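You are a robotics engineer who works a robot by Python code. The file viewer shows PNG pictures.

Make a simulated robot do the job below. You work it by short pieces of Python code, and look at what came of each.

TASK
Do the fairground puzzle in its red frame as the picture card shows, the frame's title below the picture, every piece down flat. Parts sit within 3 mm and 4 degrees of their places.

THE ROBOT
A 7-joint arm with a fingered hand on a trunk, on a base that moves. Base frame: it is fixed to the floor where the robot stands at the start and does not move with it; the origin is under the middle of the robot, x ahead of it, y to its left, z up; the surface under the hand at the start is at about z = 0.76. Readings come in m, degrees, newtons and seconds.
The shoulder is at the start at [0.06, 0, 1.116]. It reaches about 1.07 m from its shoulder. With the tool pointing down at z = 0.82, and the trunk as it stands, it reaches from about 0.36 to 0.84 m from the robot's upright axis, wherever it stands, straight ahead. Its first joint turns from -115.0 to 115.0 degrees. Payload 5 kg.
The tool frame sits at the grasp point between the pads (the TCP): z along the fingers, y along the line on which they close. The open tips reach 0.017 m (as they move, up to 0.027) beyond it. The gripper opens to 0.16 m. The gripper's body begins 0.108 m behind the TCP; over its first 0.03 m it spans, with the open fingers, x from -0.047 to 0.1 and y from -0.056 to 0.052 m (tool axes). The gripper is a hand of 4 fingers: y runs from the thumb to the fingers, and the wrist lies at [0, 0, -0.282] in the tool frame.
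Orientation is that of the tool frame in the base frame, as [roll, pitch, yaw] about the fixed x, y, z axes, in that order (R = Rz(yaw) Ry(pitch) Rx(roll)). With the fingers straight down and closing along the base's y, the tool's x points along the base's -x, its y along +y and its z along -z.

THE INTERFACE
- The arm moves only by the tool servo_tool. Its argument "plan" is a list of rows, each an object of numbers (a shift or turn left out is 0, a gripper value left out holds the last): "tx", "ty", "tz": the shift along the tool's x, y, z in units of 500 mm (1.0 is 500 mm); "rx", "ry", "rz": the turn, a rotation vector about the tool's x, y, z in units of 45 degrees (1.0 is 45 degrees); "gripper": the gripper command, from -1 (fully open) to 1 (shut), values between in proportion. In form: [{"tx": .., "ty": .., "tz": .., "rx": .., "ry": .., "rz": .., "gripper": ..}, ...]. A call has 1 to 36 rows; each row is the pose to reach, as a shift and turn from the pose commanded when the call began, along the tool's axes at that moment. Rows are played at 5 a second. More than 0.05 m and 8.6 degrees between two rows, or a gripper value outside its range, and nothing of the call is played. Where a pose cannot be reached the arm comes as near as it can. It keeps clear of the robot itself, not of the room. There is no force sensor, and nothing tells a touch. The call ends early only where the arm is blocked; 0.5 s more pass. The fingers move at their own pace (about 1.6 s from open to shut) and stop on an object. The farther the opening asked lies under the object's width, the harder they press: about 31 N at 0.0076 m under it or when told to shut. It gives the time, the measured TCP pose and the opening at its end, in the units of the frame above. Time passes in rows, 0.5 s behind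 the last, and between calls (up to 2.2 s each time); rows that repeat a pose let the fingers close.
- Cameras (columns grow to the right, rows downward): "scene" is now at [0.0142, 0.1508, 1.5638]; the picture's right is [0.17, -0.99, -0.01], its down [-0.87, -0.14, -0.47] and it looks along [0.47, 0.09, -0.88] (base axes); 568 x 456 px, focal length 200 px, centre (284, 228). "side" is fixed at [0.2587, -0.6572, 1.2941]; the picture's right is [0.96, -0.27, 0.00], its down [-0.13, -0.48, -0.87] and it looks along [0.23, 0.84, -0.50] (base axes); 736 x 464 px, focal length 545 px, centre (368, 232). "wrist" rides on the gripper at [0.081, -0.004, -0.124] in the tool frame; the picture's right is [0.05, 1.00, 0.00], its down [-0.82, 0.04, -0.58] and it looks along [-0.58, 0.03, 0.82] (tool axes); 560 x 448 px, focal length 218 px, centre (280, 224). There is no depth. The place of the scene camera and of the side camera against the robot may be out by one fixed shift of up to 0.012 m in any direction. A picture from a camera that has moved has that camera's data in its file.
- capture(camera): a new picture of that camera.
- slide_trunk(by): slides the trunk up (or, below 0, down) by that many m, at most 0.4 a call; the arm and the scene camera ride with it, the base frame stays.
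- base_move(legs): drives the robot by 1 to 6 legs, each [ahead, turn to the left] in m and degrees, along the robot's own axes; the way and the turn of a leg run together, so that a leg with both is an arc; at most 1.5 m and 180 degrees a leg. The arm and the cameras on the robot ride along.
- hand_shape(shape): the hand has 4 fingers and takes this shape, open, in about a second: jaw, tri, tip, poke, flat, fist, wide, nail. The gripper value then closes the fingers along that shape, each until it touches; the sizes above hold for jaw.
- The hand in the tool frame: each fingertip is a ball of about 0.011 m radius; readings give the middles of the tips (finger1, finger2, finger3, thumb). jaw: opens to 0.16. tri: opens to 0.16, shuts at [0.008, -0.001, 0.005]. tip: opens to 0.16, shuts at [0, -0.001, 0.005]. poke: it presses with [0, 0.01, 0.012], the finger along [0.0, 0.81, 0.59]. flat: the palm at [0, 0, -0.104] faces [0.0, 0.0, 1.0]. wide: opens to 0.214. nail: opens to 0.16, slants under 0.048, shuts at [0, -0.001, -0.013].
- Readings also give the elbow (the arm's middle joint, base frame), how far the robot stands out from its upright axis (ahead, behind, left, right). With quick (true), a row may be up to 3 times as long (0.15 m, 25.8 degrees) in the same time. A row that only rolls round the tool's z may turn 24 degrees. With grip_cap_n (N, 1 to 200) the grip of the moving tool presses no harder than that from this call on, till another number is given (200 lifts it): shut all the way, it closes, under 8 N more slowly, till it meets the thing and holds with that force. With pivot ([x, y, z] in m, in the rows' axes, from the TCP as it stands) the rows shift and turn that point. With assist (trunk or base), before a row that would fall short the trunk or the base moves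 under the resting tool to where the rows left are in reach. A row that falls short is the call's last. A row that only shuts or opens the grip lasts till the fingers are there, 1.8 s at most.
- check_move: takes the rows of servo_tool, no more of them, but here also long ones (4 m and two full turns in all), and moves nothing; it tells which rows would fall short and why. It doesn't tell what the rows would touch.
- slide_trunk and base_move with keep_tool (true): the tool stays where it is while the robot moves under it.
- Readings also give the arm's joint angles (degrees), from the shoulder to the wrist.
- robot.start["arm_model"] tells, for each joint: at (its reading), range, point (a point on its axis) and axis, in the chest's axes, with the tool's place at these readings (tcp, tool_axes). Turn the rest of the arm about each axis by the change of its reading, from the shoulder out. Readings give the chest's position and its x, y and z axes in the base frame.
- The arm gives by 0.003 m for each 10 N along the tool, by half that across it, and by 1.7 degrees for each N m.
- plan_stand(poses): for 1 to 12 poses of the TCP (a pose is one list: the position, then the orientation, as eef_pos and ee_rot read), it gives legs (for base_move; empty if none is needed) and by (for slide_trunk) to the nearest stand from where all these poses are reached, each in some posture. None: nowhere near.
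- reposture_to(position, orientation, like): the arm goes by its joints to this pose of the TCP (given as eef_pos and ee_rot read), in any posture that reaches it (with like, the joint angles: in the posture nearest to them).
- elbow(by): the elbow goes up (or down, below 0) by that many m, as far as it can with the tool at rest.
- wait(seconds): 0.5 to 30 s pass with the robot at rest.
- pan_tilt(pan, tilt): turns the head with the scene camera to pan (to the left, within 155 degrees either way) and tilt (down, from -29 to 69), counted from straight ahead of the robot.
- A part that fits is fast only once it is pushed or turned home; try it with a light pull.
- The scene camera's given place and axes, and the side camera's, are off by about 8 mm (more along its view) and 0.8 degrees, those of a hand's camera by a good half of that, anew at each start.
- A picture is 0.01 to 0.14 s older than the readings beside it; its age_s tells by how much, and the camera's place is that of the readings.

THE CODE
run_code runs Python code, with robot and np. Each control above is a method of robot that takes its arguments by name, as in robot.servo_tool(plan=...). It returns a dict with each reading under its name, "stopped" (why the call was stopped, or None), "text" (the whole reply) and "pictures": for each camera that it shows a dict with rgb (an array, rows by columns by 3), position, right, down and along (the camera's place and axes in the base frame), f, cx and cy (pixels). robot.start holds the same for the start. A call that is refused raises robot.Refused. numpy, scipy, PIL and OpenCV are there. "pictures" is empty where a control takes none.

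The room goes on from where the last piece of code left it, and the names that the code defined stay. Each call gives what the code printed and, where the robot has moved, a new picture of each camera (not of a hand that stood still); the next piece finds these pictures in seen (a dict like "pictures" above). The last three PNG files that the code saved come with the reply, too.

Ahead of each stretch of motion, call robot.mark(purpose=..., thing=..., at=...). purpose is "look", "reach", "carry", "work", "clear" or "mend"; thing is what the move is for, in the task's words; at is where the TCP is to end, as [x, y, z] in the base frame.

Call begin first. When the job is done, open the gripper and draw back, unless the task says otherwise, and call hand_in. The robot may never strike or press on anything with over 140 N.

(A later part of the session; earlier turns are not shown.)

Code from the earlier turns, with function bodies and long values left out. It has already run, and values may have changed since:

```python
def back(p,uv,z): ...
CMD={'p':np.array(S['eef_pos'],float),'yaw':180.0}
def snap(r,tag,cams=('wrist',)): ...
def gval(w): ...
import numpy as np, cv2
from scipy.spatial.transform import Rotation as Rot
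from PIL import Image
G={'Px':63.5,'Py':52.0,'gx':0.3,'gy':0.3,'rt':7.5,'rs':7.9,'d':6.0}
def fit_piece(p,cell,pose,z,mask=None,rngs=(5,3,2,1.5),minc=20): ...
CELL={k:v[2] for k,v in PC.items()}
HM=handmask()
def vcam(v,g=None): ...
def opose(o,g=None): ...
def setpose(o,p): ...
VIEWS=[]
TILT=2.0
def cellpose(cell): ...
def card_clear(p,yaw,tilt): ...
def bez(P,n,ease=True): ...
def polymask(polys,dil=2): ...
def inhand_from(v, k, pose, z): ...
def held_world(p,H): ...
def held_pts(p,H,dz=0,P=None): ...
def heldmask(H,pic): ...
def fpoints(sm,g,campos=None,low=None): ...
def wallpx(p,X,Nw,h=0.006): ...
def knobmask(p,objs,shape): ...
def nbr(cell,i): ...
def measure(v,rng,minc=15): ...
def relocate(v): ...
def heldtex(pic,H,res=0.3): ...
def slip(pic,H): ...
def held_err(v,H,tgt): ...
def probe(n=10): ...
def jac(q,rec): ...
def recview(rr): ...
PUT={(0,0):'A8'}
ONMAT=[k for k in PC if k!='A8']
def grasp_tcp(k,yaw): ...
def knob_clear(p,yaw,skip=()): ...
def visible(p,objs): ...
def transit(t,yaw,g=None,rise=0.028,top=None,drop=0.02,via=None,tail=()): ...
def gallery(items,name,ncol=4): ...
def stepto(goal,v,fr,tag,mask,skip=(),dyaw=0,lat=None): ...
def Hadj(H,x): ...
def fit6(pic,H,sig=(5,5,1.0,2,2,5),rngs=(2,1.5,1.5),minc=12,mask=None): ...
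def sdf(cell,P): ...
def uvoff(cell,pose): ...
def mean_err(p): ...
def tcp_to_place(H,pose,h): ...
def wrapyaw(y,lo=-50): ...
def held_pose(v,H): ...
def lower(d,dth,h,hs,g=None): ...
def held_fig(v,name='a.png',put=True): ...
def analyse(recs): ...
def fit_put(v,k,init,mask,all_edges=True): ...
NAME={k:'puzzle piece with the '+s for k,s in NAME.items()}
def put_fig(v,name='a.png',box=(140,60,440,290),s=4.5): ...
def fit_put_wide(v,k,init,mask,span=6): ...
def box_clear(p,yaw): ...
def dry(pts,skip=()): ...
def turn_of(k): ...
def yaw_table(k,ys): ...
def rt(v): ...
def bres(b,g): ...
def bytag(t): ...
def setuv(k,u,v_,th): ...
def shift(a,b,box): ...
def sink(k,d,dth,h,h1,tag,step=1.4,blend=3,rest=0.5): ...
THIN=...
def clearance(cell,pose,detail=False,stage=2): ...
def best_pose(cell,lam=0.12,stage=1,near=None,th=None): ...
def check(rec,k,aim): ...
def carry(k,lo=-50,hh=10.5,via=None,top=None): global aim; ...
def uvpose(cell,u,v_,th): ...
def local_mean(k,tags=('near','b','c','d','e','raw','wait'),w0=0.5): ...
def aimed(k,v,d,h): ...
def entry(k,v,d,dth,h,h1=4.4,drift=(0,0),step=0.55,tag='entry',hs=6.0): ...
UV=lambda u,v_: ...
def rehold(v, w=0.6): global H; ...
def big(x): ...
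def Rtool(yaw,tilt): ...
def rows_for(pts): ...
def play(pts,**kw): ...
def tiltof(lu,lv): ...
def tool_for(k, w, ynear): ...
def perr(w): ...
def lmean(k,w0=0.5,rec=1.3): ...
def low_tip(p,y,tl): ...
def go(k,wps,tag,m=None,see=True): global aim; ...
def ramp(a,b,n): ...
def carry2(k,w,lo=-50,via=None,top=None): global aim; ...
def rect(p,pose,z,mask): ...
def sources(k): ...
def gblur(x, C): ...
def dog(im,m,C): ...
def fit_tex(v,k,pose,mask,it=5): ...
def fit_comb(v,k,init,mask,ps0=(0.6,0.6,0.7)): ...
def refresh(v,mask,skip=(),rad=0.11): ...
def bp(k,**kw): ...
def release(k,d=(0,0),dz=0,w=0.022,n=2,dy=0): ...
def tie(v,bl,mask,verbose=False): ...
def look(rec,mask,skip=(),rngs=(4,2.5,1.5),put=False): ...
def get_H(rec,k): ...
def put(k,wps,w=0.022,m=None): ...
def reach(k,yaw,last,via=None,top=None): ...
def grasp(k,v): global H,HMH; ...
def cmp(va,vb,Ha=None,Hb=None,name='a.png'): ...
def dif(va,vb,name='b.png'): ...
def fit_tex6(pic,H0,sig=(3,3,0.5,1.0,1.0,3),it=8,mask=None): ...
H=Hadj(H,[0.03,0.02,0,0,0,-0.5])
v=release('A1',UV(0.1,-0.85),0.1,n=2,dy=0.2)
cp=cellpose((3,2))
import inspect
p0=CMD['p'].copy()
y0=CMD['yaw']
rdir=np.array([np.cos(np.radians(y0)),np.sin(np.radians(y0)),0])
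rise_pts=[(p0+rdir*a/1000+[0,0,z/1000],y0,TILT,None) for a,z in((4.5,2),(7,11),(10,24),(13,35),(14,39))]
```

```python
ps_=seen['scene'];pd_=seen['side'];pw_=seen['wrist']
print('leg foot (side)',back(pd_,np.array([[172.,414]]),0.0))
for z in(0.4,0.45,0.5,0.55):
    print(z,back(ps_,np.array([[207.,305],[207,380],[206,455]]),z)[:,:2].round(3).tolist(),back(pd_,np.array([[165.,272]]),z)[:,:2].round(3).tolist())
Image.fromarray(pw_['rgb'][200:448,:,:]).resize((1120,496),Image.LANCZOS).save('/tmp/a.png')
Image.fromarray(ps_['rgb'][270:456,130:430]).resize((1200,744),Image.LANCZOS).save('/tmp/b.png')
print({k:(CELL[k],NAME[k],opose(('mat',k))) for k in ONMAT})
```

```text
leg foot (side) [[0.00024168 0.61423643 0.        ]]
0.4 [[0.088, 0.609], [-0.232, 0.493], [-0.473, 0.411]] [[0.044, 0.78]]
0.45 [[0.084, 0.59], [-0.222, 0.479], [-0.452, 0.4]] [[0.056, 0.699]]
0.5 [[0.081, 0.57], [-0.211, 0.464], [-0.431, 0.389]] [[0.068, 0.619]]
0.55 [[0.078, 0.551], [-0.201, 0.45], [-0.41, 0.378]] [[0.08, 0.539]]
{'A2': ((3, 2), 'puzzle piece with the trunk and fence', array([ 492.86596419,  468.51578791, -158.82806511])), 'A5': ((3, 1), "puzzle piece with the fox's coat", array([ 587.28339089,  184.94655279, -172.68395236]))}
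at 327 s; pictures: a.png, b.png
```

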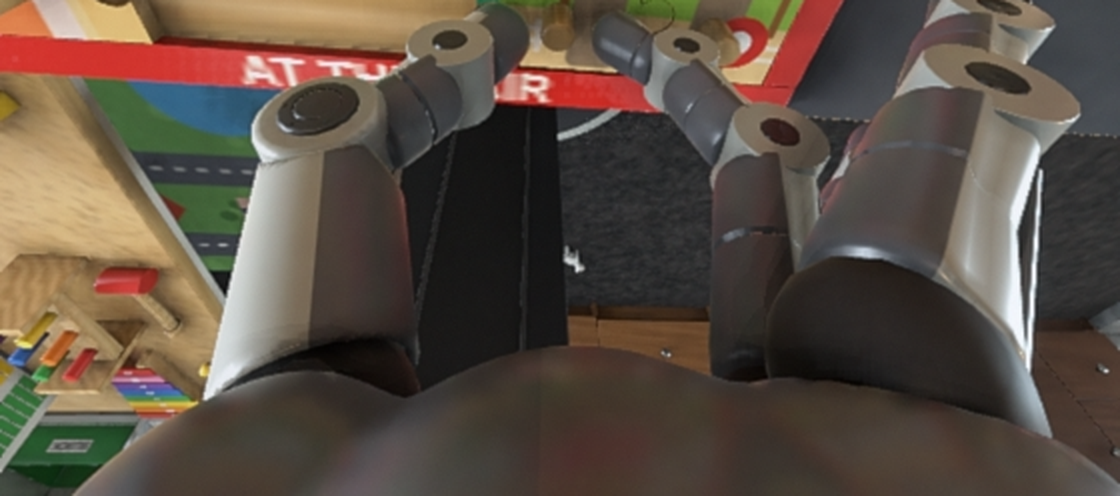

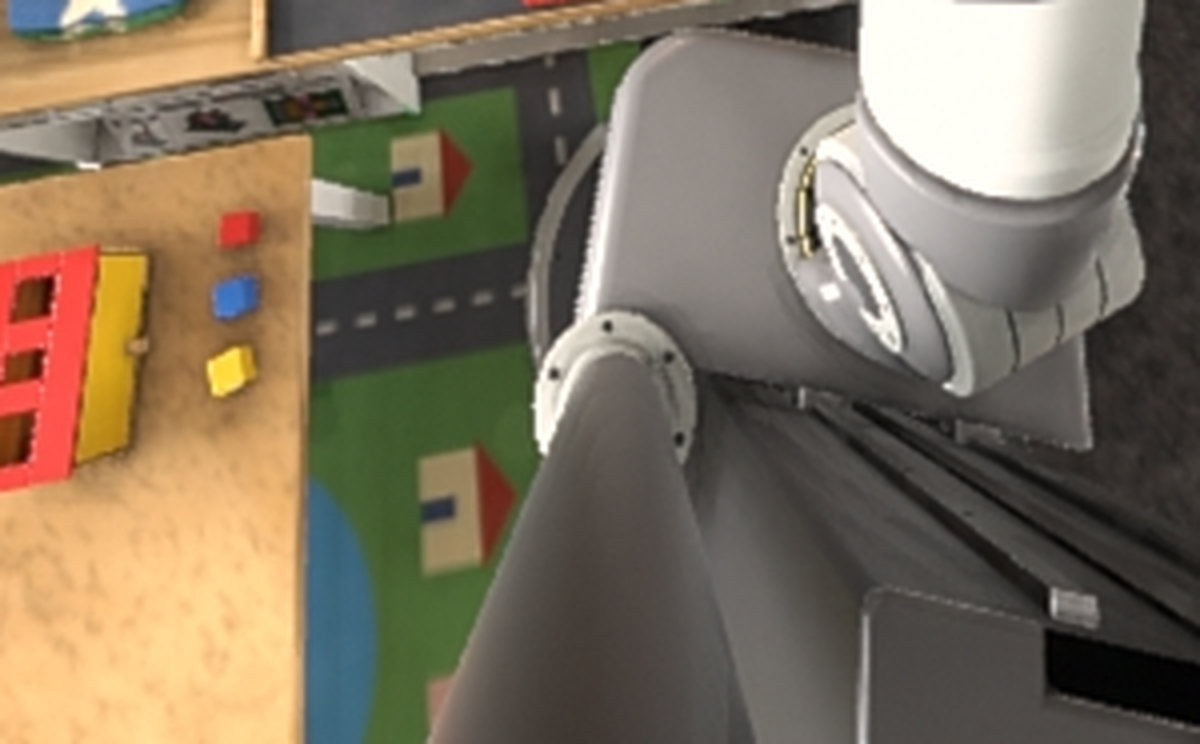

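```python
toy=back(pw_,np.array([[286.,333]]),0.0)[0];print('toy on floor',toy.round(2))
assert np.linalg.norm(toy[:2]-[-0.07,0])>0.55
robot.mark(purpose='clear',thing=NAME['A1'],at=[float(x) for x in rise_pts[-1][0]])
r=play(rise_pts);rec=snap(r,'A1_up');v=look(rec,HM);print(r['eef_pos'],r['ee_rot'],r['joint angles'],r['robot x, y, heading'])
v_before=v
tA2=grasp_tcp('A2',19.6)
robot.mark(purpose='reach',thing=NAME['A2'],at=[float(x) for x in tA2])
r=robot.base_move(legs=[[-0.07,0]],keep_tool=True)
print(r['text'][:900])
rec=snap(r,'A1_back')
print(r['eef_pos'],r['ee_rot'],r['joint angles'],r['robot x, y, heading'],CMD)
```

```text
toy on floor [-1.1  -0.71  0.  ]
A1_up t=328.1 vis-cmd [ 0.23 -1.71 -1.04] [ 0.09 -0.01 -0.  ] n 82 laid 13 res 0.10 sd [0.16 0.18 0.1 ]
[0.3553, 0.0871, 0.8407] [178.1, 0.0, 23.1] [-41.6, 18.5, -22.1, 145.0, 8.4, 21.3, 69.0] [-0.0041, -0.0018, -0.2]
time: 330.3
eef_pos: [0.3548, 0.0864, 0.8419]
ee_rot: [178.1, 0.1, 23.1]
width: 0.0212
shape: tip
fingertips: [[0.0295, 0.1252, -0.0146], [-0.0002, 0.0221, 0.007], [-0.0304, 0.1242, -0.0154], [-0.0001, -0.0233, 0.0035]]
joint angles: [-36.1, 24.1, -21.1, 134.1, 7.7, 27.6, 63.1]
elbow: [0.152, 0.1033, 1.4634]
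trunk travel left (down, up): [-0.733, 0.257]
robot x, y, heading: [-0.0727, 0.0011, -0.1]
stands out: [0.523, 0.302, 0.345, 0.347]
chest position: [-0.0705, -0.0129, 1.1254]
chest axes: [[1.0, -0.0003, -0.0001], [0.0003, 0.9999, 0.0116], [0.0001, -0.0116, 0.9999]]
head pan, tilt: [9.5, 61.9]
[0.3548, 0.0864, 0.8419] [178.1, 0.1, 23.1] [-36.1, 24.1, -21.1, 134.1, 7.7, 27.6, 63.1] [-0.0727, 0.0011, -0.1] {'p': array([0.35392679, 0.08702245, 0.84247024]), 'yaw': 23.034010439172864, 'tilt': 2.0}
at 330 s; pictures: scene, wrist, side
```

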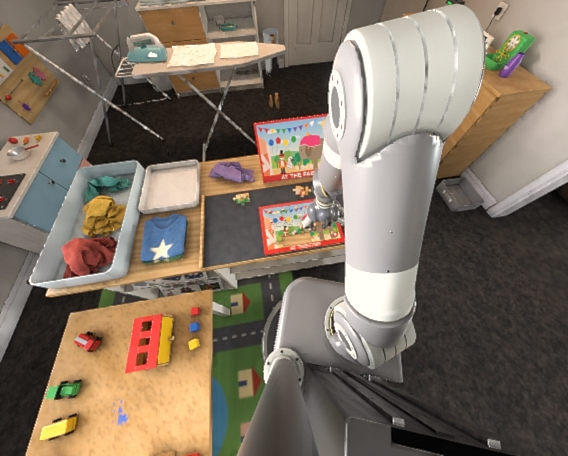

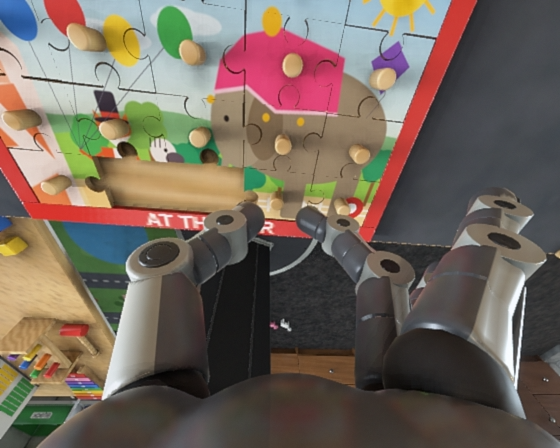

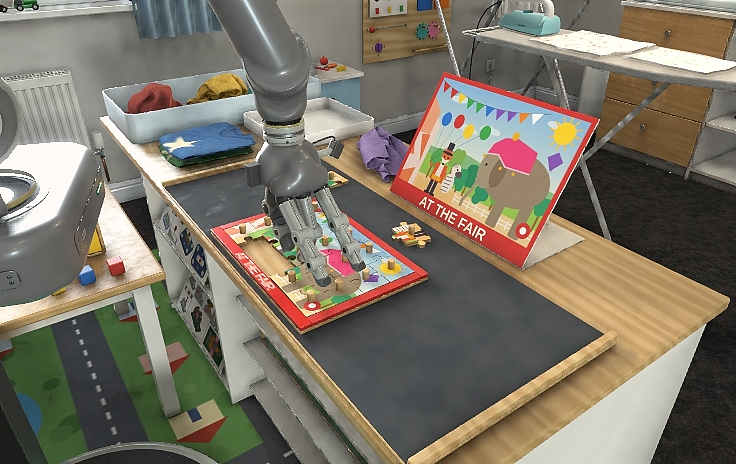

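```python
v=look(rec,HM);v_back=v
for w in VIEWS:
    if 'rec' in w and 'err' in w and w['id']>105:
        rc=w['rec'];print(w['id'],rc['tag'],w['err'].round(1),'read-cmd',((np.array(rc['eef_pos'])-rc['cmd'][0])*1000).round(1),'j4',rc['joint angles'][3],np.round(rc['cmd'][0][:2],2))
print(mean_err(tA2)*1000, mean_err(np.array([0.39,0.142,0.81]))*1000)
```

```text
A1_back t=330.3 vis-cmd [ 0.09 -1.92 -0.91] [0.06 0.03 0.  ] n 82 laid 13 res 0.10 sd [0.16 0.17 0.1 ]
106 D8_entry [ 0.6 -0.7 -0.2] read-cmd [1.  0.1 0.3] j4 129.8 [0.44 0.12]
107 D8_open [-0.1 -1.1 -0.5] read-cmd [ 0.6  0.4 -1. ] j4 130.1 [0.44 0.12]
108 A7_hover [ 0.7 -0.2 -0.7] read-cmd [ 1.3  0.8 -1.3] j4 90.9 [ 0.66 -0.  ]
109 A7_shut [-0.1 -1.  -0.8] read-cmd [ 0.1 -0.2 -0.5] j4 90.8 [ 0.66 -0.  ]
110 A7_near [ 0.4 -0.9 -1.4] read-cmd [ 1.7  0.1 -2.2] j4 143.1 [0.39 0.1 ]
111 A7_b [-0.2 -1.  -1.4] read-cmd [-0.3  0.3 -3.6] j4 143.6 [0.39 0.1 ]
112 A7_entry [ 0.2  0.4 -1.1] read-cmd [ 0.8  1.9 -1.2] j4 141.3 [0.39 0.1 ]
113 A7_open [ 0.5  0.2 -1.2] read-cmd [ 0.7  0.7 -1.8] j4 140.5 [0.39 0.1 ]
114 B1_hover [ 0.1 -0.8 -0.7] read-cmd [ 1.6 -0.1 -0.5] j4 83.1 [0.37 0.55]
115 B1_shut [-0.8 -0.5 -0.4] read-cmd [ 0.4  0.4 -0.3] j4 82.9 [0.37 0.55]
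116 B1_near [ 0.1  0.3 -0.9] read-cmd [ 0.6  0.7 -0.7] j4 128.7 [0.46 0.06]
117 B1_b [-0.1  0.2 -0.9] read-cmd [ 0.1  1.3 -2.7] j4 128.8 [0.46 0.06]
118 B1_entry [ 0.3 -0.9 -1.3] read-cmd [ 0.8 -0.1 -1.3] j4 128.7 [0.46 0.06]
119 B1_open [-0.  -0.2 -0.6] read-cmd [ 1.  -0.3 -0.1] j4 128.8 [0.46 0.06]
120 B2_hover [-1.4 -0.3 -0.8] read-cmd [-1.2 -1.  -2.3] j4 99.4 [0.41 0.44]
121 B2_shut [-1.  -0.9 -1.5] read-cmd [-0.9 -1.2 -3.1] j4 99.0 [0.41 0.44]
122 B2_near [ 0.3 -1.1 -1.1] read-cmd [-1.3 -0.4 -2.2] j4 137.0 [0.41 0.04]
123 B2_b [ 0.1 -1.1 -1.2] read-cmd [ 1.3 -0.8 -1.6] j4 137.0 [0.41 0.04]
124 B2_entry [ 0.1 -1.2 -0.8] read-cmd [ 0.5 -0.5 -1.3] j4 137.0 [0.41 0.04]
125 B2_open [ 0.3 -1.6 -0.4] read-cmd [ 0.9  0.2 -0.1] j4 136.9 [0.41 0.04]
126 C2_hover [-0.2 -0.8  0.9] read-cmd [-0.   0.1 -0.8] j4 114.1 [0.32 0.41]
127 C2_shut [ 0.1 -1.   0.3] read-cmd [-0.  -0.1 -0.4] j4 113.7 [0.32 0.41]
128 C2_near [ 0.7 -0.8 -0.6] read-cmd [ 0.1 -0.5 -1.4] j4 145.5 [0.36 0.02]
129 C2_b [ 0.3 -0.4 -1.8] read-cmd [ 0.7  0.3 -2.8] j4 145.5 [0.36 0.02]
130 C2_entry [-0.3 -0.3 -0.9] read-cmd [-0.3  0.2 -2.2] j4 145.6 [0.36 0.02]
131 C2_open [-0.6 -1.4 -0.9] read-cmd [-0.7  0.8 -1.4] j4 145.5 [0.36 0.02]
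132 A1_hover [-1.  -1.1  1.1] read-cmd [-0.1  0.2 -1.3] j4 57.8 [0.45 0.58]
133 A1_shut [-0.3 -0.4 -0.5] read-cmd [ 0.4  0.9 -2.4] j4 56.7 [0.45 0.58]
134 A1_near [ 1.1 -0.2 -1.5] read-cmd [ 0.7  0.8 -1.9] j4 143.5 [0.34 0.08]
135 A1_b [ 0.5 -0.6 -1.4] read-cmd [ 0.5 -0.7 -1.9] j4 143.7 [0.34 0.08]
136 A1_entry [ 0.5 -1.3 -0. ] read-cmd [1.  0.5 0.1] j4 145.5 [0.34 0.08]
137 A1_set [ 2.  -0.  -1.7] read-cmd [ 1.9  0.9 -2.3] j4 146.3 [0.34 0.08]
138 A1_open [ 2.6 -0.2 -2.1] read-cmd [ 2.4  1.  -2.7] j4 146.3 [0.34 0.08]
139 A1_up [ 0.2 -1.7 -1. ] read-cmd [ 1.4  0.1 -1.8] j4 145.0 [0.35 0.09]
140 A1_back [ 0.1 -1.9 -0.9] read-cmd [ 0.9 -0.6 -0.6] j4 134.1 [0.35 0.09]
[-0.1373353  -0.74091243 -0.35773492] [ 0.37002387 -0.80406071 -0.53727262]
at 330 s; pictures: none, as the robot has not moved
```

```python
def reach(k,yaw,last,via=None,top=None,rise=0.028):
    t=grasp_tcp(k,yaw);hv=t+[0,0,0.021];hv=hv-mean_err(hv)
    pts=transit(hv,yaw,gval(0.026),drop=0.014,via=via,top=top,rise=rise)
    ok=dry(pts,(k,last)) and knob_clear(t,yaw,(k,))[0]>0.002 and box_clear(t,yaw)>0.002 and card_clear(t,yaw,TILT)>0.012
    assert ok,'path not clear'
    robot.mark(purpose='reach',thing=NAME[k],at=[float(x) for x in t])
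    if len(pts)>36: play(pts[:len(pts)-30]);pts=pts[len(pts)-30:]
    r=play(pts);rec=snap(r,k+'_hover',('wrist','side'));v=look(rec,HM)
    o=opose(('mat',k));c=fit_piece(vcam(v),CELL[k],o,G['zm'],HM,rngs=(2,1.5));print('piece found',(c[0]-o).round(2),c[1:])
    assert c[2]>80 and c[1]<0.2 and np.linalg.norm((c[0]-o)[:2])<1.2,'piece not where expected'
    setpose(('mat',k),c[0])
    return v
yaw_table('A2',[19.6]);yaw_table('A5',[187])
v=reach('A2',19.6,'A1',rise=0,top=0.862)
gallery([(('mat','A2'),v)],'/tmp/a.png',1)
```

```text
A2 pick 20: knobs 68 rails 46 card 52 ['place 198: knobs 13 card 311']
A5 pick 187: knobs 82 rails 84 card 38 ['place 19: knobs 15 card 282']
17 rows; every row is in reach ; card 0.063 rails 0.047 knobs 0.0352 C8
A2_hover t=334.8 vis-cmd [ 0.1  -2.47 -1.12] [-0.08  0.06 -0.2 ] n 144 laid 0 res 0.07 sd [0.19 0.25 0.3 ]
piece found [ 0.06  0.06 -0.15] (np.float64(0.09429786591863382), 111)
at 335 s; pictures: scene, wrist, side, a.png
```

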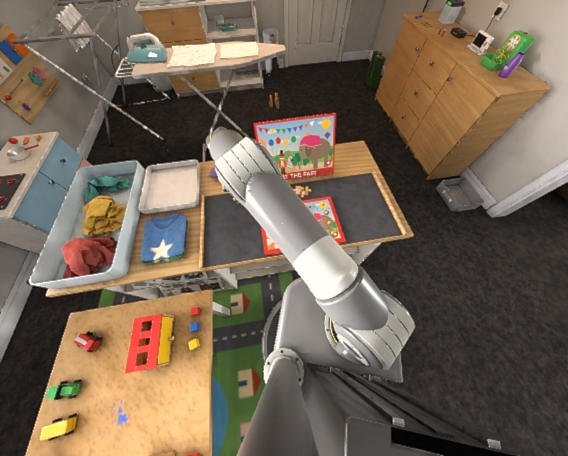

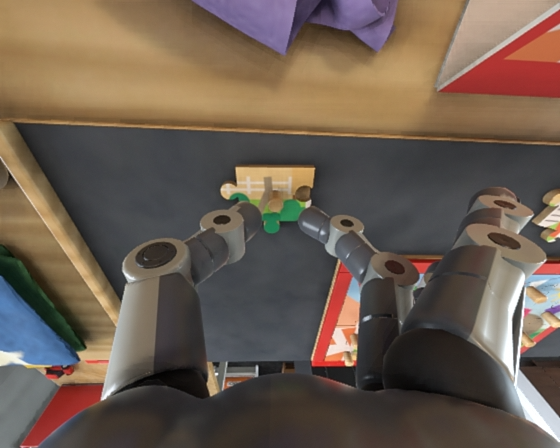

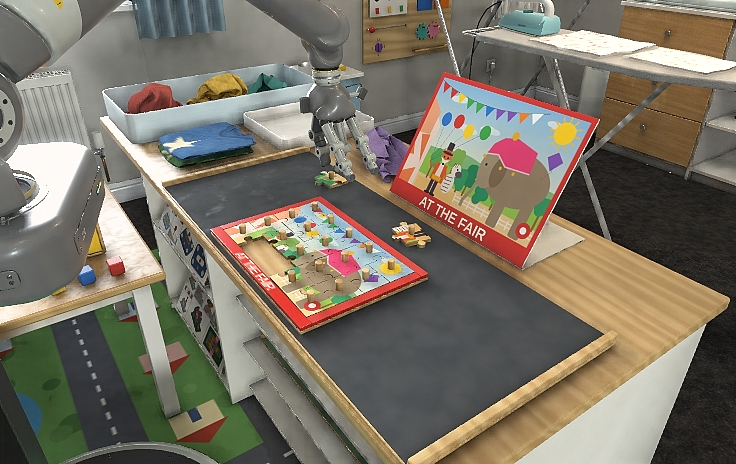

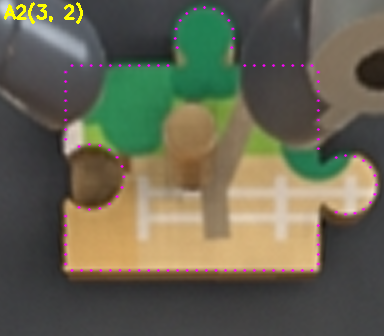

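```python
rc=v['rec'];print('read-cmd',((np.array(rc['eef_pos'])-rc['cmd'][0])*1000).round(1),rc['joint angles'])
def rebase(d,first):
    d=np.array(d,float)/1000;CMD['p']=CMD['p']+d
    for w in VIEWS:
        if 'rec' in w and w['id']>=first and 'err' in w:
            c=w['rec']['cmd'];w['rec']['cmd']=(c[0]+d,)+tuple(c[1:]);w['err']=w['err']-d*1000
rebase((0,-1.1,-0.3),139)
v=grasp('A2',v);held_fig(v,put=False)
print(fit_tex6(v['pic'],H))
```

```text
read-cmd [-0.1 -0.8 -1.7] [-54.8, 61.8, -19.8, 64.8, -0.7, 67.7, 87.0]
width 0.0096 [0.0001, 0.0154, 0.0063] [-0.0002, -0.015, 0.0038]
A2_shut t=337.6 vis-cmd [-0.11 -2.23 -0.52] [-0.15  0.06 -0.25] n 33 laid 0 res 0.06 sd [0.84 0.44 0.71]
in hand [ 1.05  0.18 22.09] adj [-0.05  0.27 -0.47 -0.16 -0.75 -0.26] sd [0.05 0.09 0.16 0.22 0.34 0.15] res 0.074 n 179 moved [ 1.82 -2.77  0.71]
(array([ 0.03120345, -0.09965991, -0.04082885,  0.19418486, -0.06795889,  0.02788415]), array([0.06239525, 0.18642545, 0.3290896 , 0.66759971, 0.55867943, 0.29629305]), np.float32(0.009073371))
at 338 s; pictures: scene, wrist, side, a.png
```

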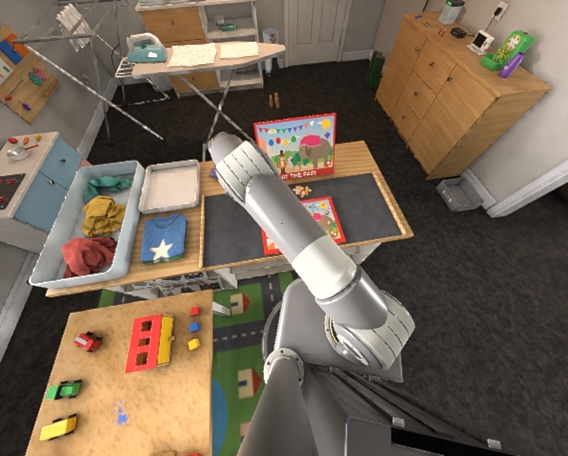

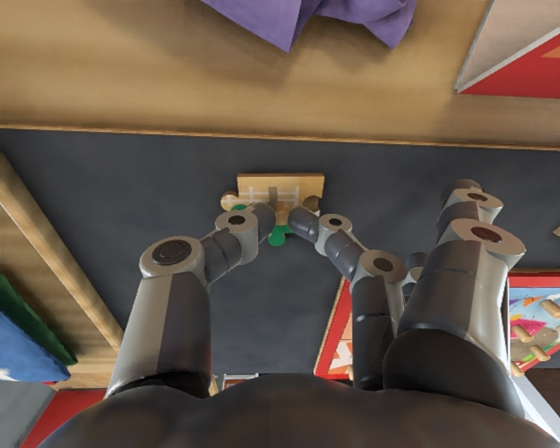

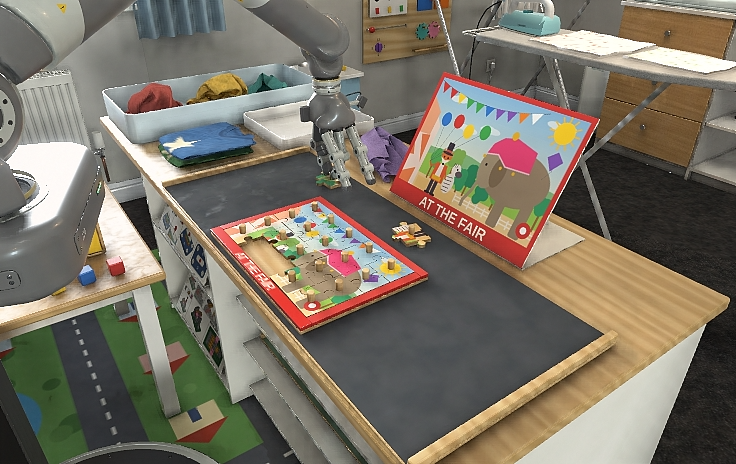

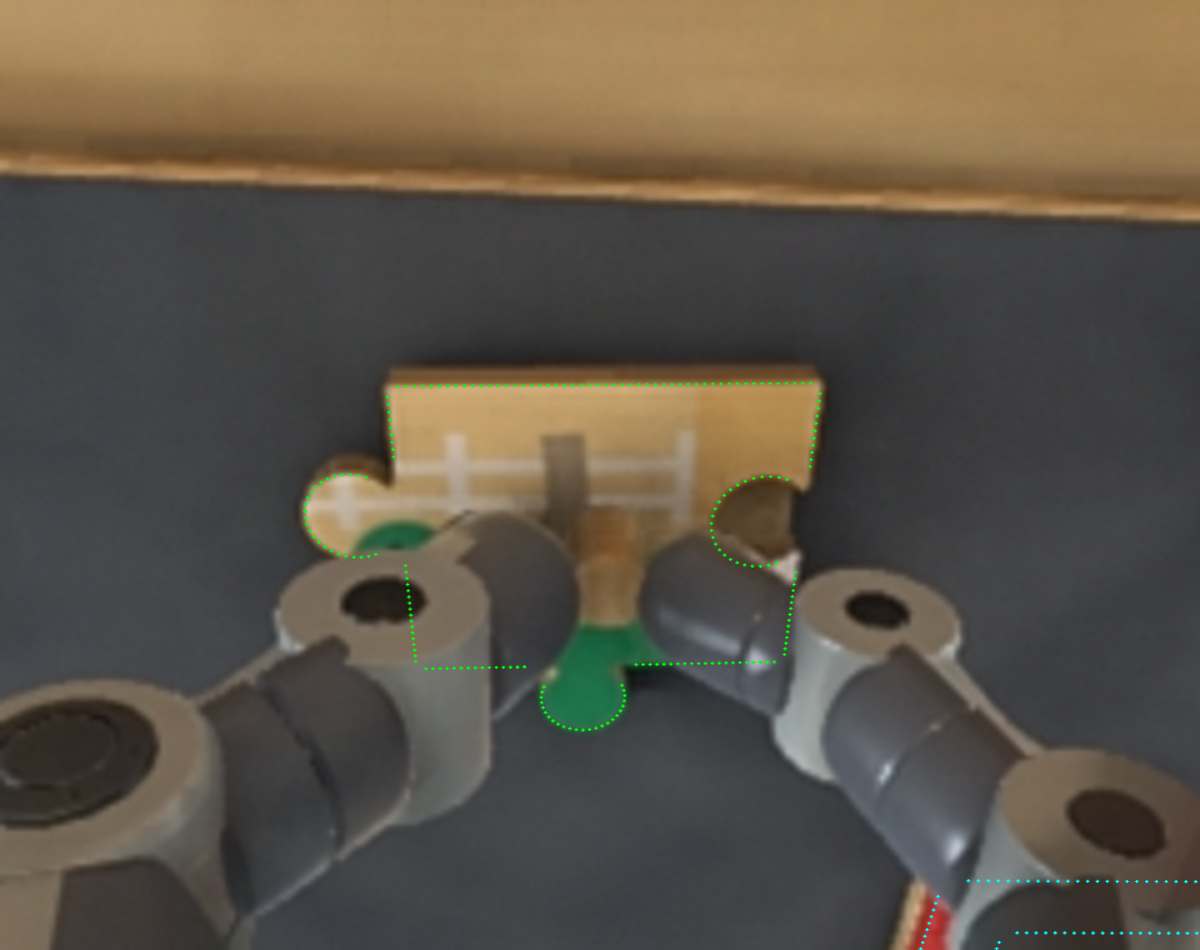

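```python
k='A2'
rebase((0,-0.4,0),139)
w=bp(k,lam=0.03,stage=2);print(w)
v=carry2(k,(*w,11.0));held_fig(v)
```

```text
aim stage 2 [-0.17  0.48  1.11] {'rim': 0.95, 'A6': 0.44, 'C8': 0.58, 'A7': 1.8, 'A1': 0.46}
[-0.17  0.48  1.11]
yaw 198.6 clear at seat (np.float64(0.013333791451433579), 'A3')
31 rows; every row is in reach ; card 0.055 rails 0.032 knobs 0.0215 A3
A2_near t=344.9 vis-cmd [-1.4  -0.54 -0.78] [ 0.01 -0.01 -0.22] n 139 laid 13 res 0.08 sd [0.2  0.12 0.07]
slip [ 0.16 -0.15  0.71] edge fit [ 0.15  0.06 -0.34  0.48 -0.18  0.78] res 0.10
to go (u,v) [0.77 1.62] turn 0.22 piece top over seat 10.85 lean u,v [ 0.87 -0.25]
at [-0.94 -1.14  0.89] gaps1 {'rim': -0.55, 'A6': 1.87, 'C8': -0.64, 'A1': 1.34} gaps2 {'rim': -0.55, 'A6': 1.87, 'C8': -0.64, 'A1': -1.47}
this err [-1.39 -0.53 -0.78 -0.22] [-4.2, 28.1, 20.6, 135.8, -30.9, 22.4, -67.4]
   A6 (2, 1) [-0.28 -0.89  0.  ] tex [-0.26 -0.88 -0.08] was [-0.17 -0.71  0.26] sd [0.08 0.12 0.23] 32 
   C8 (2, 2) [-0.83  0.37  0.86] tex [-0.83  0.37  0.87] was [-0.84  0.42  0.8 ] sd [0.1  0.11 0.22] 0 
   B7 (1, 2) [-0.35 -0.14  0.33] tex [-0.35 -0.14  0.35] was [-0.43 -0.22  0.07] sd [0.09 0.08 0.19] 0 
   A1 (3, 3) [ 0.16  1.47 -0.29] tex [ 0.16  1.47 -0.29] was [ 0.07  1.44 -0.33] sd [0.11 0.08 0.18] 0
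at 345 s; pictures: scene, wrist, side, a.png
```

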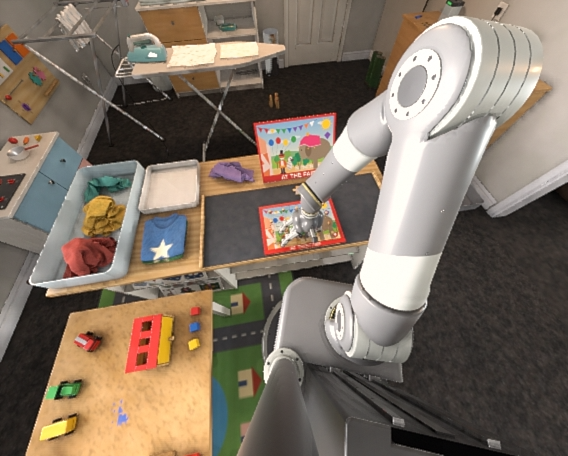

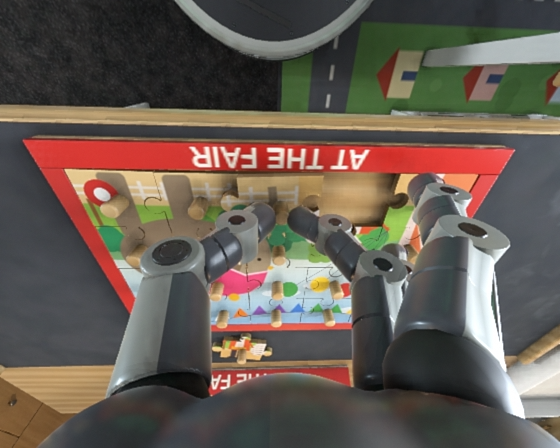

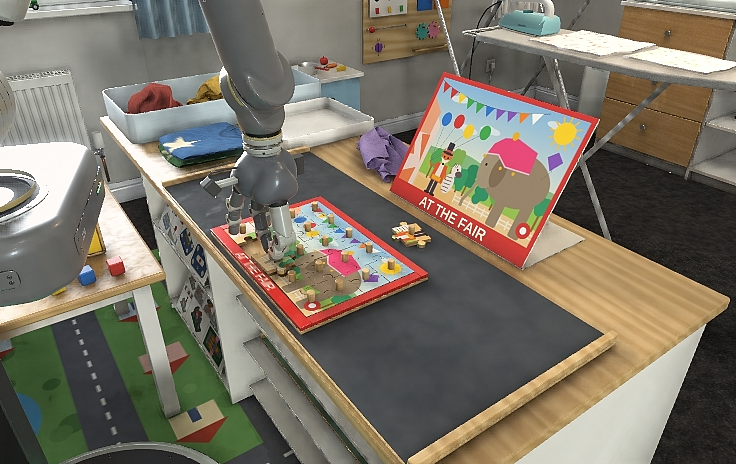

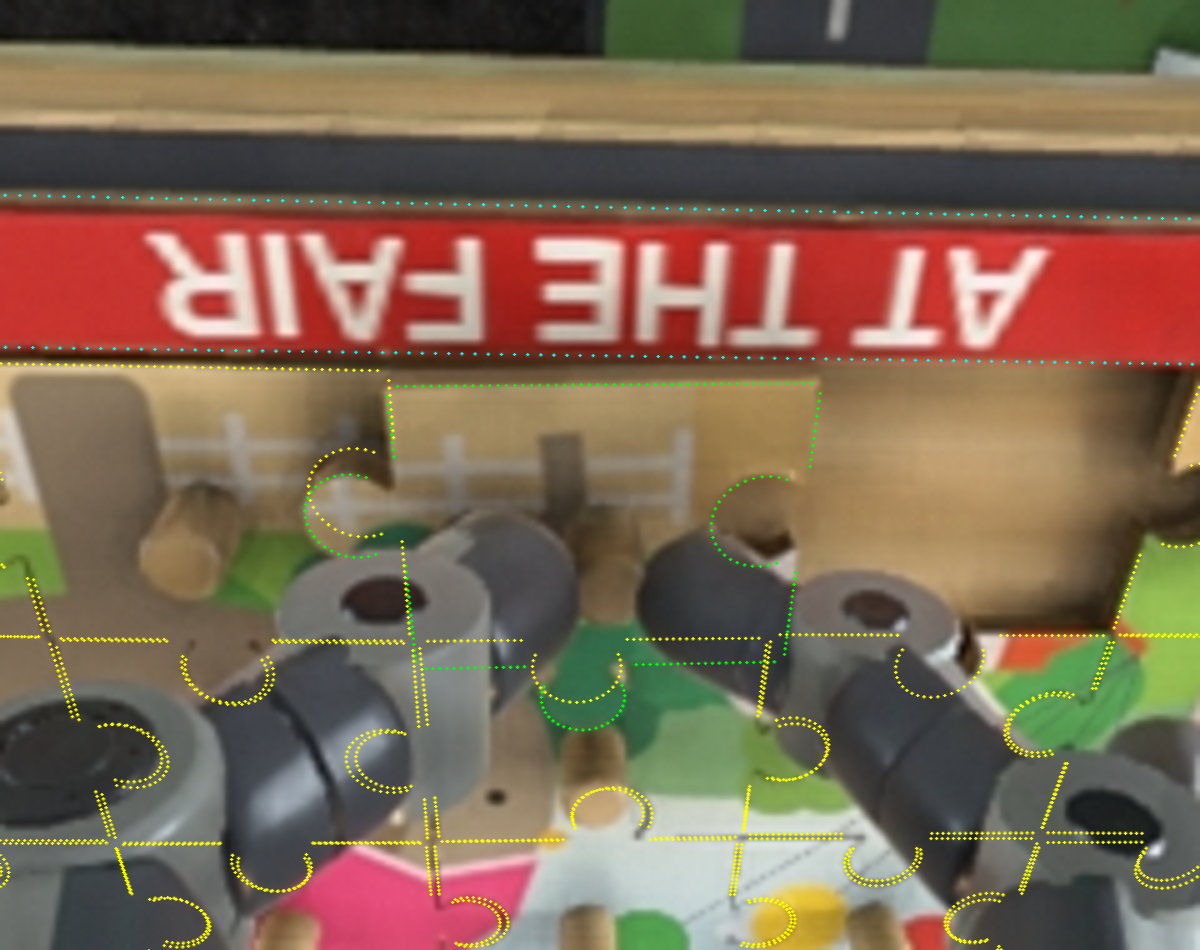

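```python
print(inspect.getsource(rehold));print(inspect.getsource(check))
x6=fit_tex6(v['pic'],H);print(x6[0].round(2),x6[1].round(2),x6[2])
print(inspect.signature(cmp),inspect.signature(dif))
print(lmean(k),lmean(k,w0=0.15))
rc=v['rec'];print('read-cmd',((np.array(rc['eef_pos'])-rc['cmd'][0])*1000).round(1),rc['ee_rot'],rc['cmd'][1])
```

```text
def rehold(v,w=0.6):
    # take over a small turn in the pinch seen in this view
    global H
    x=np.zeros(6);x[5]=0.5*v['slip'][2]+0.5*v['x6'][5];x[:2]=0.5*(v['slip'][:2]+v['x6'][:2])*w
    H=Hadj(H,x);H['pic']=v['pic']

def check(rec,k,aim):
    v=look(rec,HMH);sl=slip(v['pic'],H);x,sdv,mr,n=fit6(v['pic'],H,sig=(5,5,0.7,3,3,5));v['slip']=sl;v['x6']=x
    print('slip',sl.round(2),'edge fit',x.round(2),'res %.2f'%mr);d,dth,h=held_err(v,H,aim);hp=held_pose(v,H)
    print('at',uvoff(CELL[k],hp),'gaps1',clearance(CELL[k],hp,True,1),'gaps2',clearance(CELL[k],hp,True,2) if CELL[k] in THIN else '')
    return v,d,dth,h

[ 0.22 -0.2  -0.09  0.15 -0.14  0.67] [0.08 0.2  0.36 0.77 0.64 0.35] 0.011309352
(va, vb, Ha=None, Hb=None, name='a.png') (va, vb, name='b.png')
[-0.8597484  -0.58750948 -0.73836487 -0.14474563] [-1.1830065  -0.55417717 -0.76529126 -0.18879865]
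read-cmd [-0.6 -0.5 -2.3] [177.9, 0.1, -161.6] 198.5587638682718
at 345 s; pictures: none, as the robot has not moved
```

```python
rehold(v,1.0)
w=bp(k,lam=0.03,stage=2);print(w)
v=go(k,[(*w,9.6),(*w,8.8),(*w,8.3)],'b',m=lmean(k,w0=0.15));held_fig(v)
```

```text
aim stage 2 [-0.1   0.48  1.12] {'rim': 0.94, 'A6': 0.52, 'C8': 0.56, 'A7': 1.74, 'A1': 0.45}
[-0.1   0.48  1.12]
mean err [-1.18 -0.55 -0.77 -0.19]
A2_b t=345.7 vis-cmd [-0.58  0.16 -1.05] [ 0.11 -0.07 -0.16] n 141 laid 12 res 0.07 sd [0.2  0.11 0.07]
slip [0.01 0.01 0.01] edge fit [-0.01  0.06 -0.28  0.38 -0.35 -0.04] res 0.11
to go (u,v) [ 0.5  -0.85] turn -0.03 piece top over seat 8.01 lean u,v [ 0.79 -0.17]
at [-0.6   1.33  1.15] gaps1 {'rim': 1.77, 'A6': 0.0, 'C8': -0.36, 'A7': 1.91, 'A1': 0.96} gaps2 {'rim': 1.77, 'A6': 0.0, 'C8': -0.36, 'A7': 1.91, 'A1': 0.1}
this err [-0.55  0.21 -1.05 -0.16] width 0.0095
   A6 (2, 1) [-0.24 -0.85 -0.02] tex [-0.26 -0.87  0.01] was [-0.28 -0.89  0.  ] sd [0.09 0.14 0.29] 35 
   C8 (2, 2) [-0.84  0.34  0.85] tex [-0.84  0.34  0.85] was [-0.83  0.37  0.86] sd [0.1  0.11 0.21] 0 
   B7 (1, 2) [-0.34 -0.15  0.34] tex [-0.34 -0.15  0.34] was [-0.35 -0.14  0.33] sd [0.09 0.08 0.2 ] 0 
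   A1 (3, 3) [ 0.19  1.46 -0.29] tex [ 0.19  1.46 -0.29] was [ 0.16  1.47 -0.29] sd [0.1  0.08 0.17] 0
at 346 s; pictures: scene, wrist, side, a.png
```

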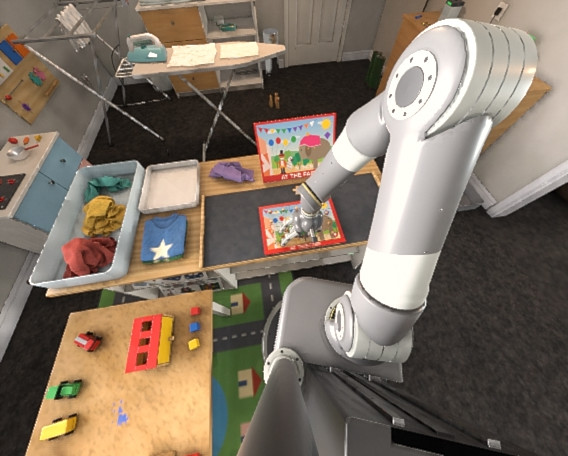

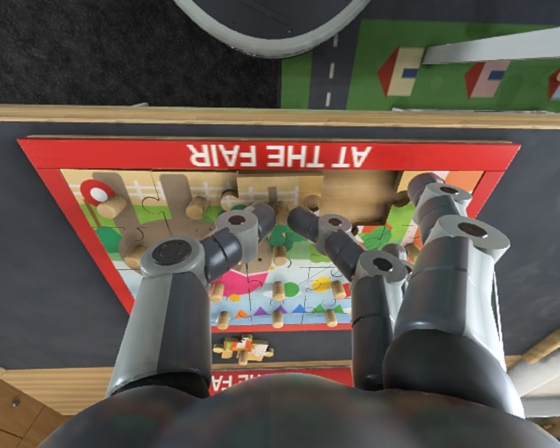

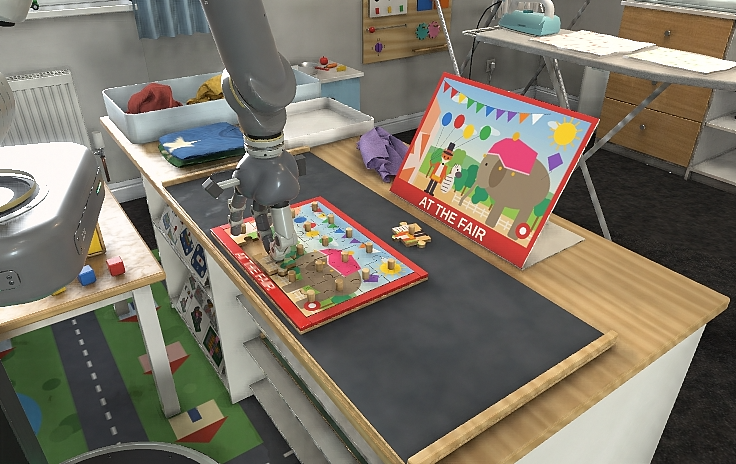

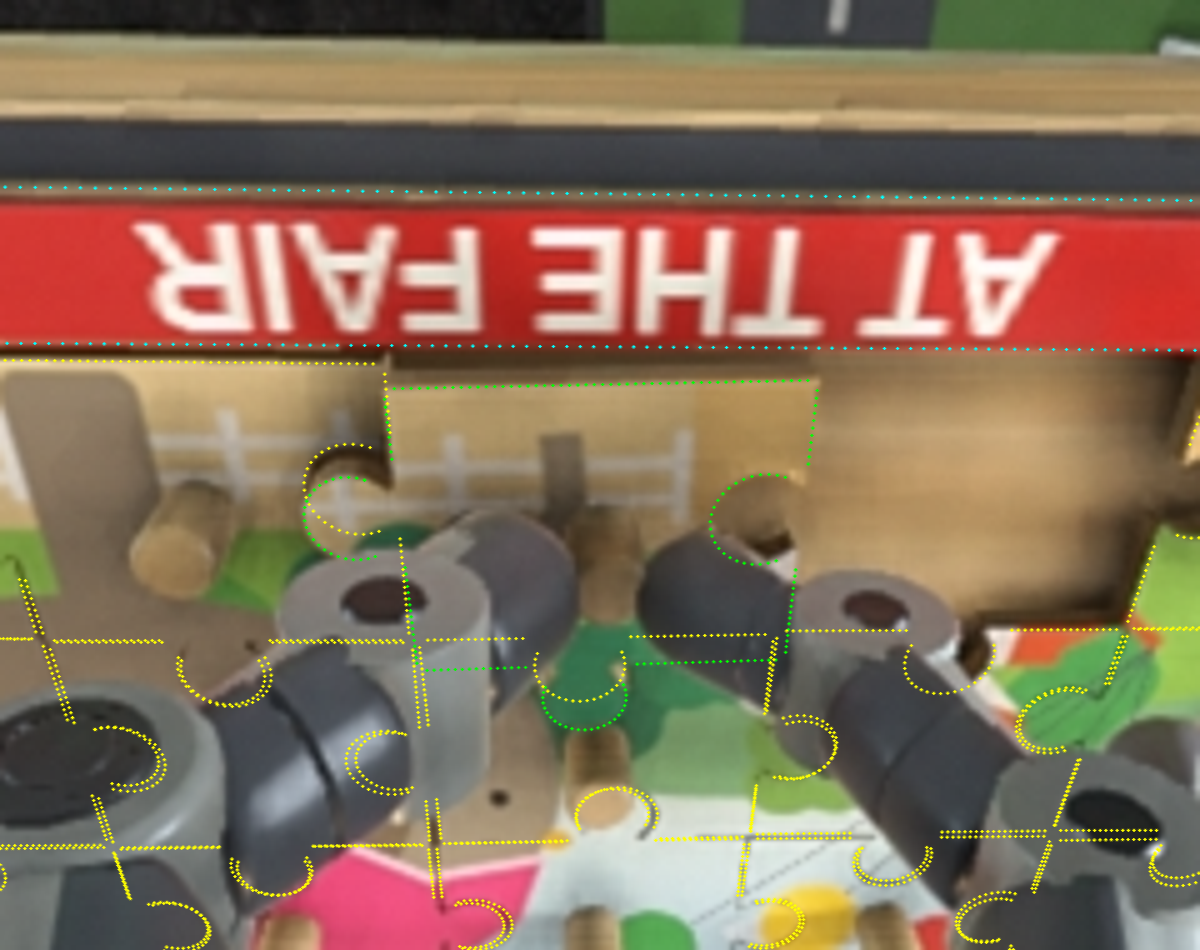

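```python
w=bp(k,lam=0.03,stage=2);print(w)
v=go(k,[(*w,8.1),(*w,7.8)]+ramp((*w,7.6),(*w,3.3),7),'entry',m=lmean(k,w0=0.25));held_fig(v)
```

```text
aim stage 2 [-0.09  0.44  1.17] {'rim': 0.87, 'A6': 0.51, 'C8': 0.54, 'A7': 1.76, 'A1': 0.44}
[-0.09  0.44  1.17]
mean err [-0.81 -0.16 -0.91 -0.17]
A2_entry t=347.6 vis-cmd [-0.39  0.73  0.11] [ 0.08 -0.1  -0.22] n 144 laid 11 res 0.06 sd [0.19 0.11 0.07]
slip [-0.   -0.02 -0.1 ] edge fit [ 0.01  0.06 -0.33  0.49 -0.08 -0.15] res 0.09
to go (u,v) [ 0.72 -0.74] turn 0.05 piece top over seat 4.31 lean u,v [ 0.83 -0.16]
at [-0.81  1.18  1.12] gaps1 {'rim': 1.65, 'A6': -0.22, 'C8': -0.4, 'A7': 2.12, 'A1': 1.21} gaps2 {'rim': 1.65, 'A6': -0.22, 'C8': -0.4, 'A7': 2.12, 'A1': 0.13}
this err [-0.35  0.77  0.1  -0.22] width 0.0095
   A6 (2, 1) [-0.41 -0.74 -0.2 ] tex [-0.42 -0.77 -0.2 ] was [-0.24 -0.85 -0.02] sd [0.08 0.12 0.22] 34 
   C8 (2, 2) [-0.89  0.42  0.87] tex [-0.89  0.42  0.87] was [-0.84  0.34  0.85] sd [0.1  0.1  0.21] 0 
   B7 (1, 2) [-0.41 -0.13  0.29] tex [-0.42 -0.13  0.28] was [-0.34 -0.15  0.34] sd [0.09 0.08 0.19] 0 
   A1 (3, 3) [ 0.12  1.42 -0.32] tex [ 0.12  1.41 -0.32] was [ 0.19  1.46 -0.29] sd [0.1  0.08 0.17] 0
at 348 s; pictures: scene, wrist, side, a.png
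```

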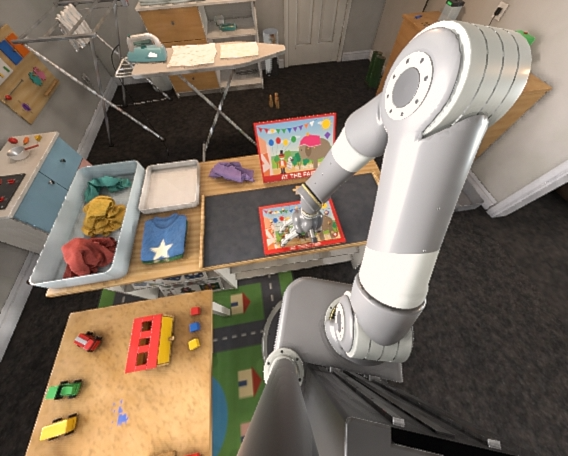

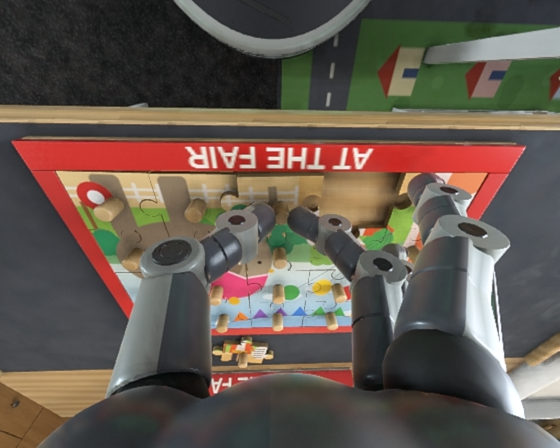

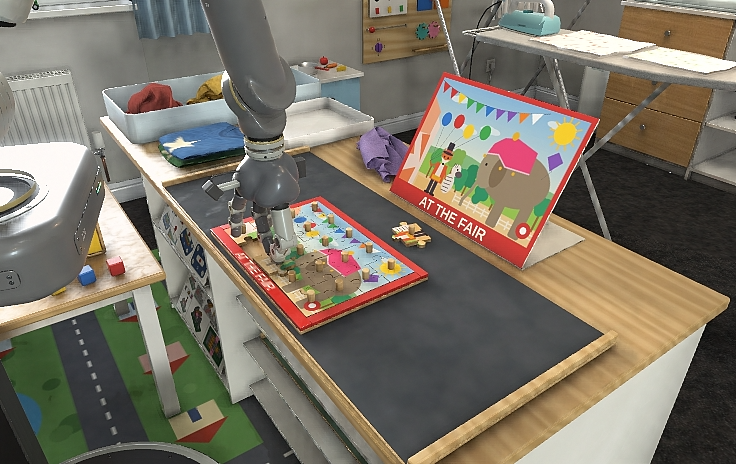

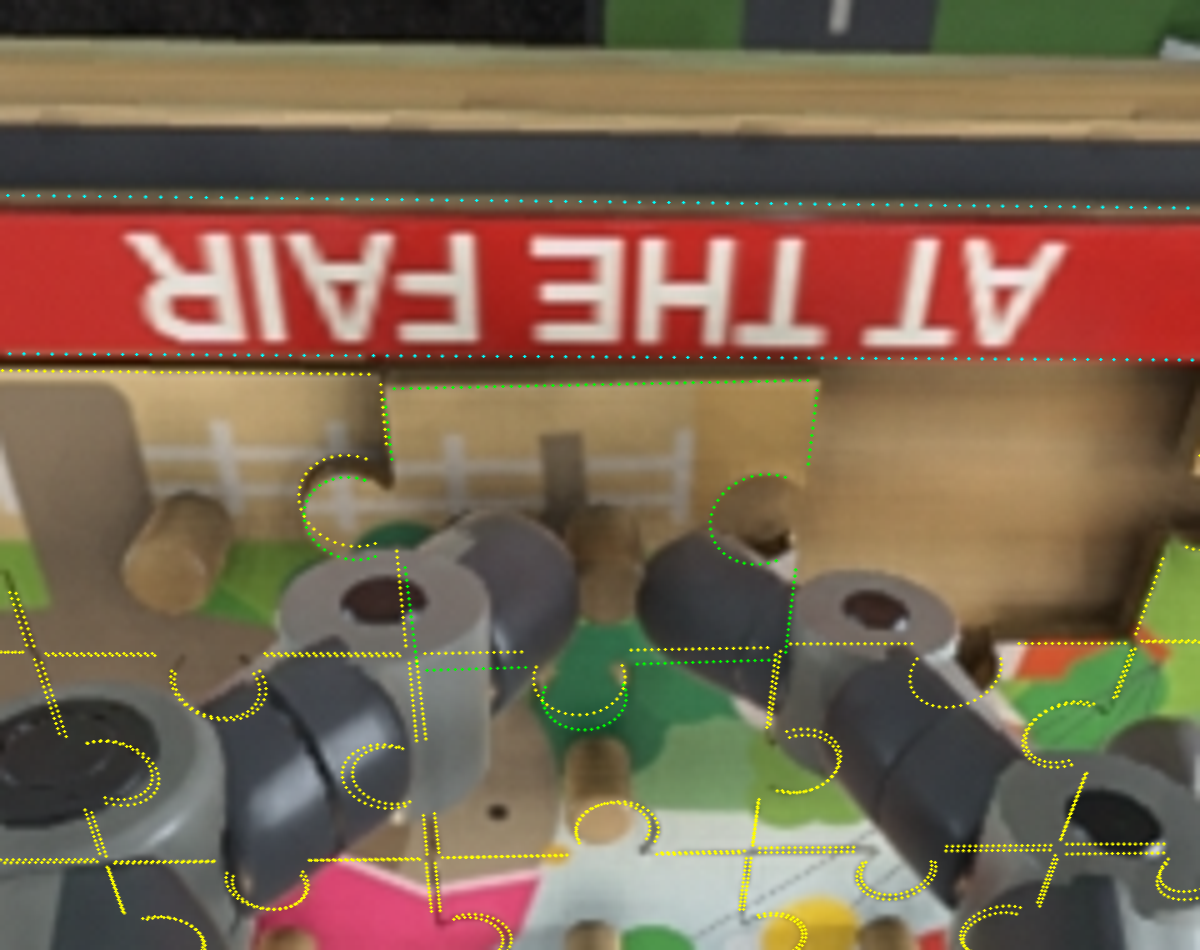

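```python
print(THIN)
PUT[(3,2)]='A2'
for q in [(0,0,0),(0.3,-0.3,0),(0.6,-0.5,0),(-0.3,0.3,0.5),(0,0,1.0),(0.3,0,0.8),(-0.4,0,0)]:
    setpose(('put','A2'),uvpose((3,2),*q));print(q,end=' ');best_pose((3,1),lam=0.03,stage=2)
del PUT[(3,2)]
print({PUT[c]:uvoff(c,opose(('put',PUT[c]))).tolist() for c in sorted(PUT)})
print(dif(VIEWS[-2],VIEWS[-1]))
```

```text
{(0, 1): [0], (1, 1): [2], (2, 1): [2], (3, 0): [2], (0, 2): [1], (1, 2): [2, 3], (1, 3): [0], (1, 4): [0], (3, 4): [2], (3, 3): [1, 2], (3, 1): [0, 1, 2], (3, 2): [1]}
(0, 0, 0) aim stage 2 [ 0.33 -0.49  0.35] {'rim': 0.39, 'A3': 1.4, 'C7': 0.21, 'A6': 0.19, 'C8': 1.06, 'A2': 0.36}
(0.3, -0.3, 0) aim stage 2 [ 0.34 -0.5   0.36] {'rim': 0.38, 'A3': 1.42, 'C7': 0.21, 'A6': 0.19, 'C8': 1.06, 'A2': 0.63}
(0.6, -0.5, 0) aim stage 2 [ 0.35 -0.5   0.36] {'rim': 0.38, 'A3': 1.42, 'C7': 0.21, 'A6': 0.18, 'C8': 1.06, 'A2': 0.52}
(-0.3, 0.3, 0.5) aim stage 2 [ 0.24 -0.44  0.35] {'rim': 0.44, 'A3': 1.3, 'C7': 0.17, 'A6': 0.22, 'C8': 1.02, 'A2': 0.23}
(0, 0, 1.0) aim stage 2 [ 0.31 -0.48  0.36] {'rim': 0.39, 'A3': 1.38, 'C7': 0.2, 'A6': 0.21, 'C8': 1.04, 'A2': 0.25}
(0.3, 0, 0.8) aim stage 2 [ 0.34 -0.5   0.36] {'rim': 0.38, 'A3': 1.42, 'C7': 0.21, 'A6': 0.19, 'C8': 1.05, 'A2': 0.61}
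(-0.4, 0, 0) aim stage 2 [ 0.19 -0.41  0.24] {'rim': 0.53, 'A3': 1.27, 'C7': 0.13, 'A6': 0.22, 'C8': 1.05, 'A2': 0.14}
{'A8': [-0.45, 0.5, 0.45], 'D2': [-0.3, -0.05, -0.4], 'C1': [-0.23, -0.19, -0.67], 'B8': [0.02, 0.01, 0.21], 'D7': [0.09, 0.37, 0.59], 'D1': [-0.31, 1.23, -0.02], 'A4': [-0.33, -0.18, -0.23], 'B7': [-0.41, -0.13, 0.29], 'D8': [0.57, 0.36, 0.33], 'B1': [0.05, 0.01, 0.01], 'A3': [0.09, -0.49, -0.83], 'A6': [-0.41, -0.74, -0.2], 'C8': [-0.89, 0.42, 0.87], 'A7': [0.14, 1.1, -0.45], 'B2': [0.35, -0.16, -0.54], 'C7': [0.8, -0.52, 0.46], 'A1': [0.12, 1.42, -0.32], 'C2': [0.01, 0.29, -1.39]}
None
at 348 s; pictures: b.png
```

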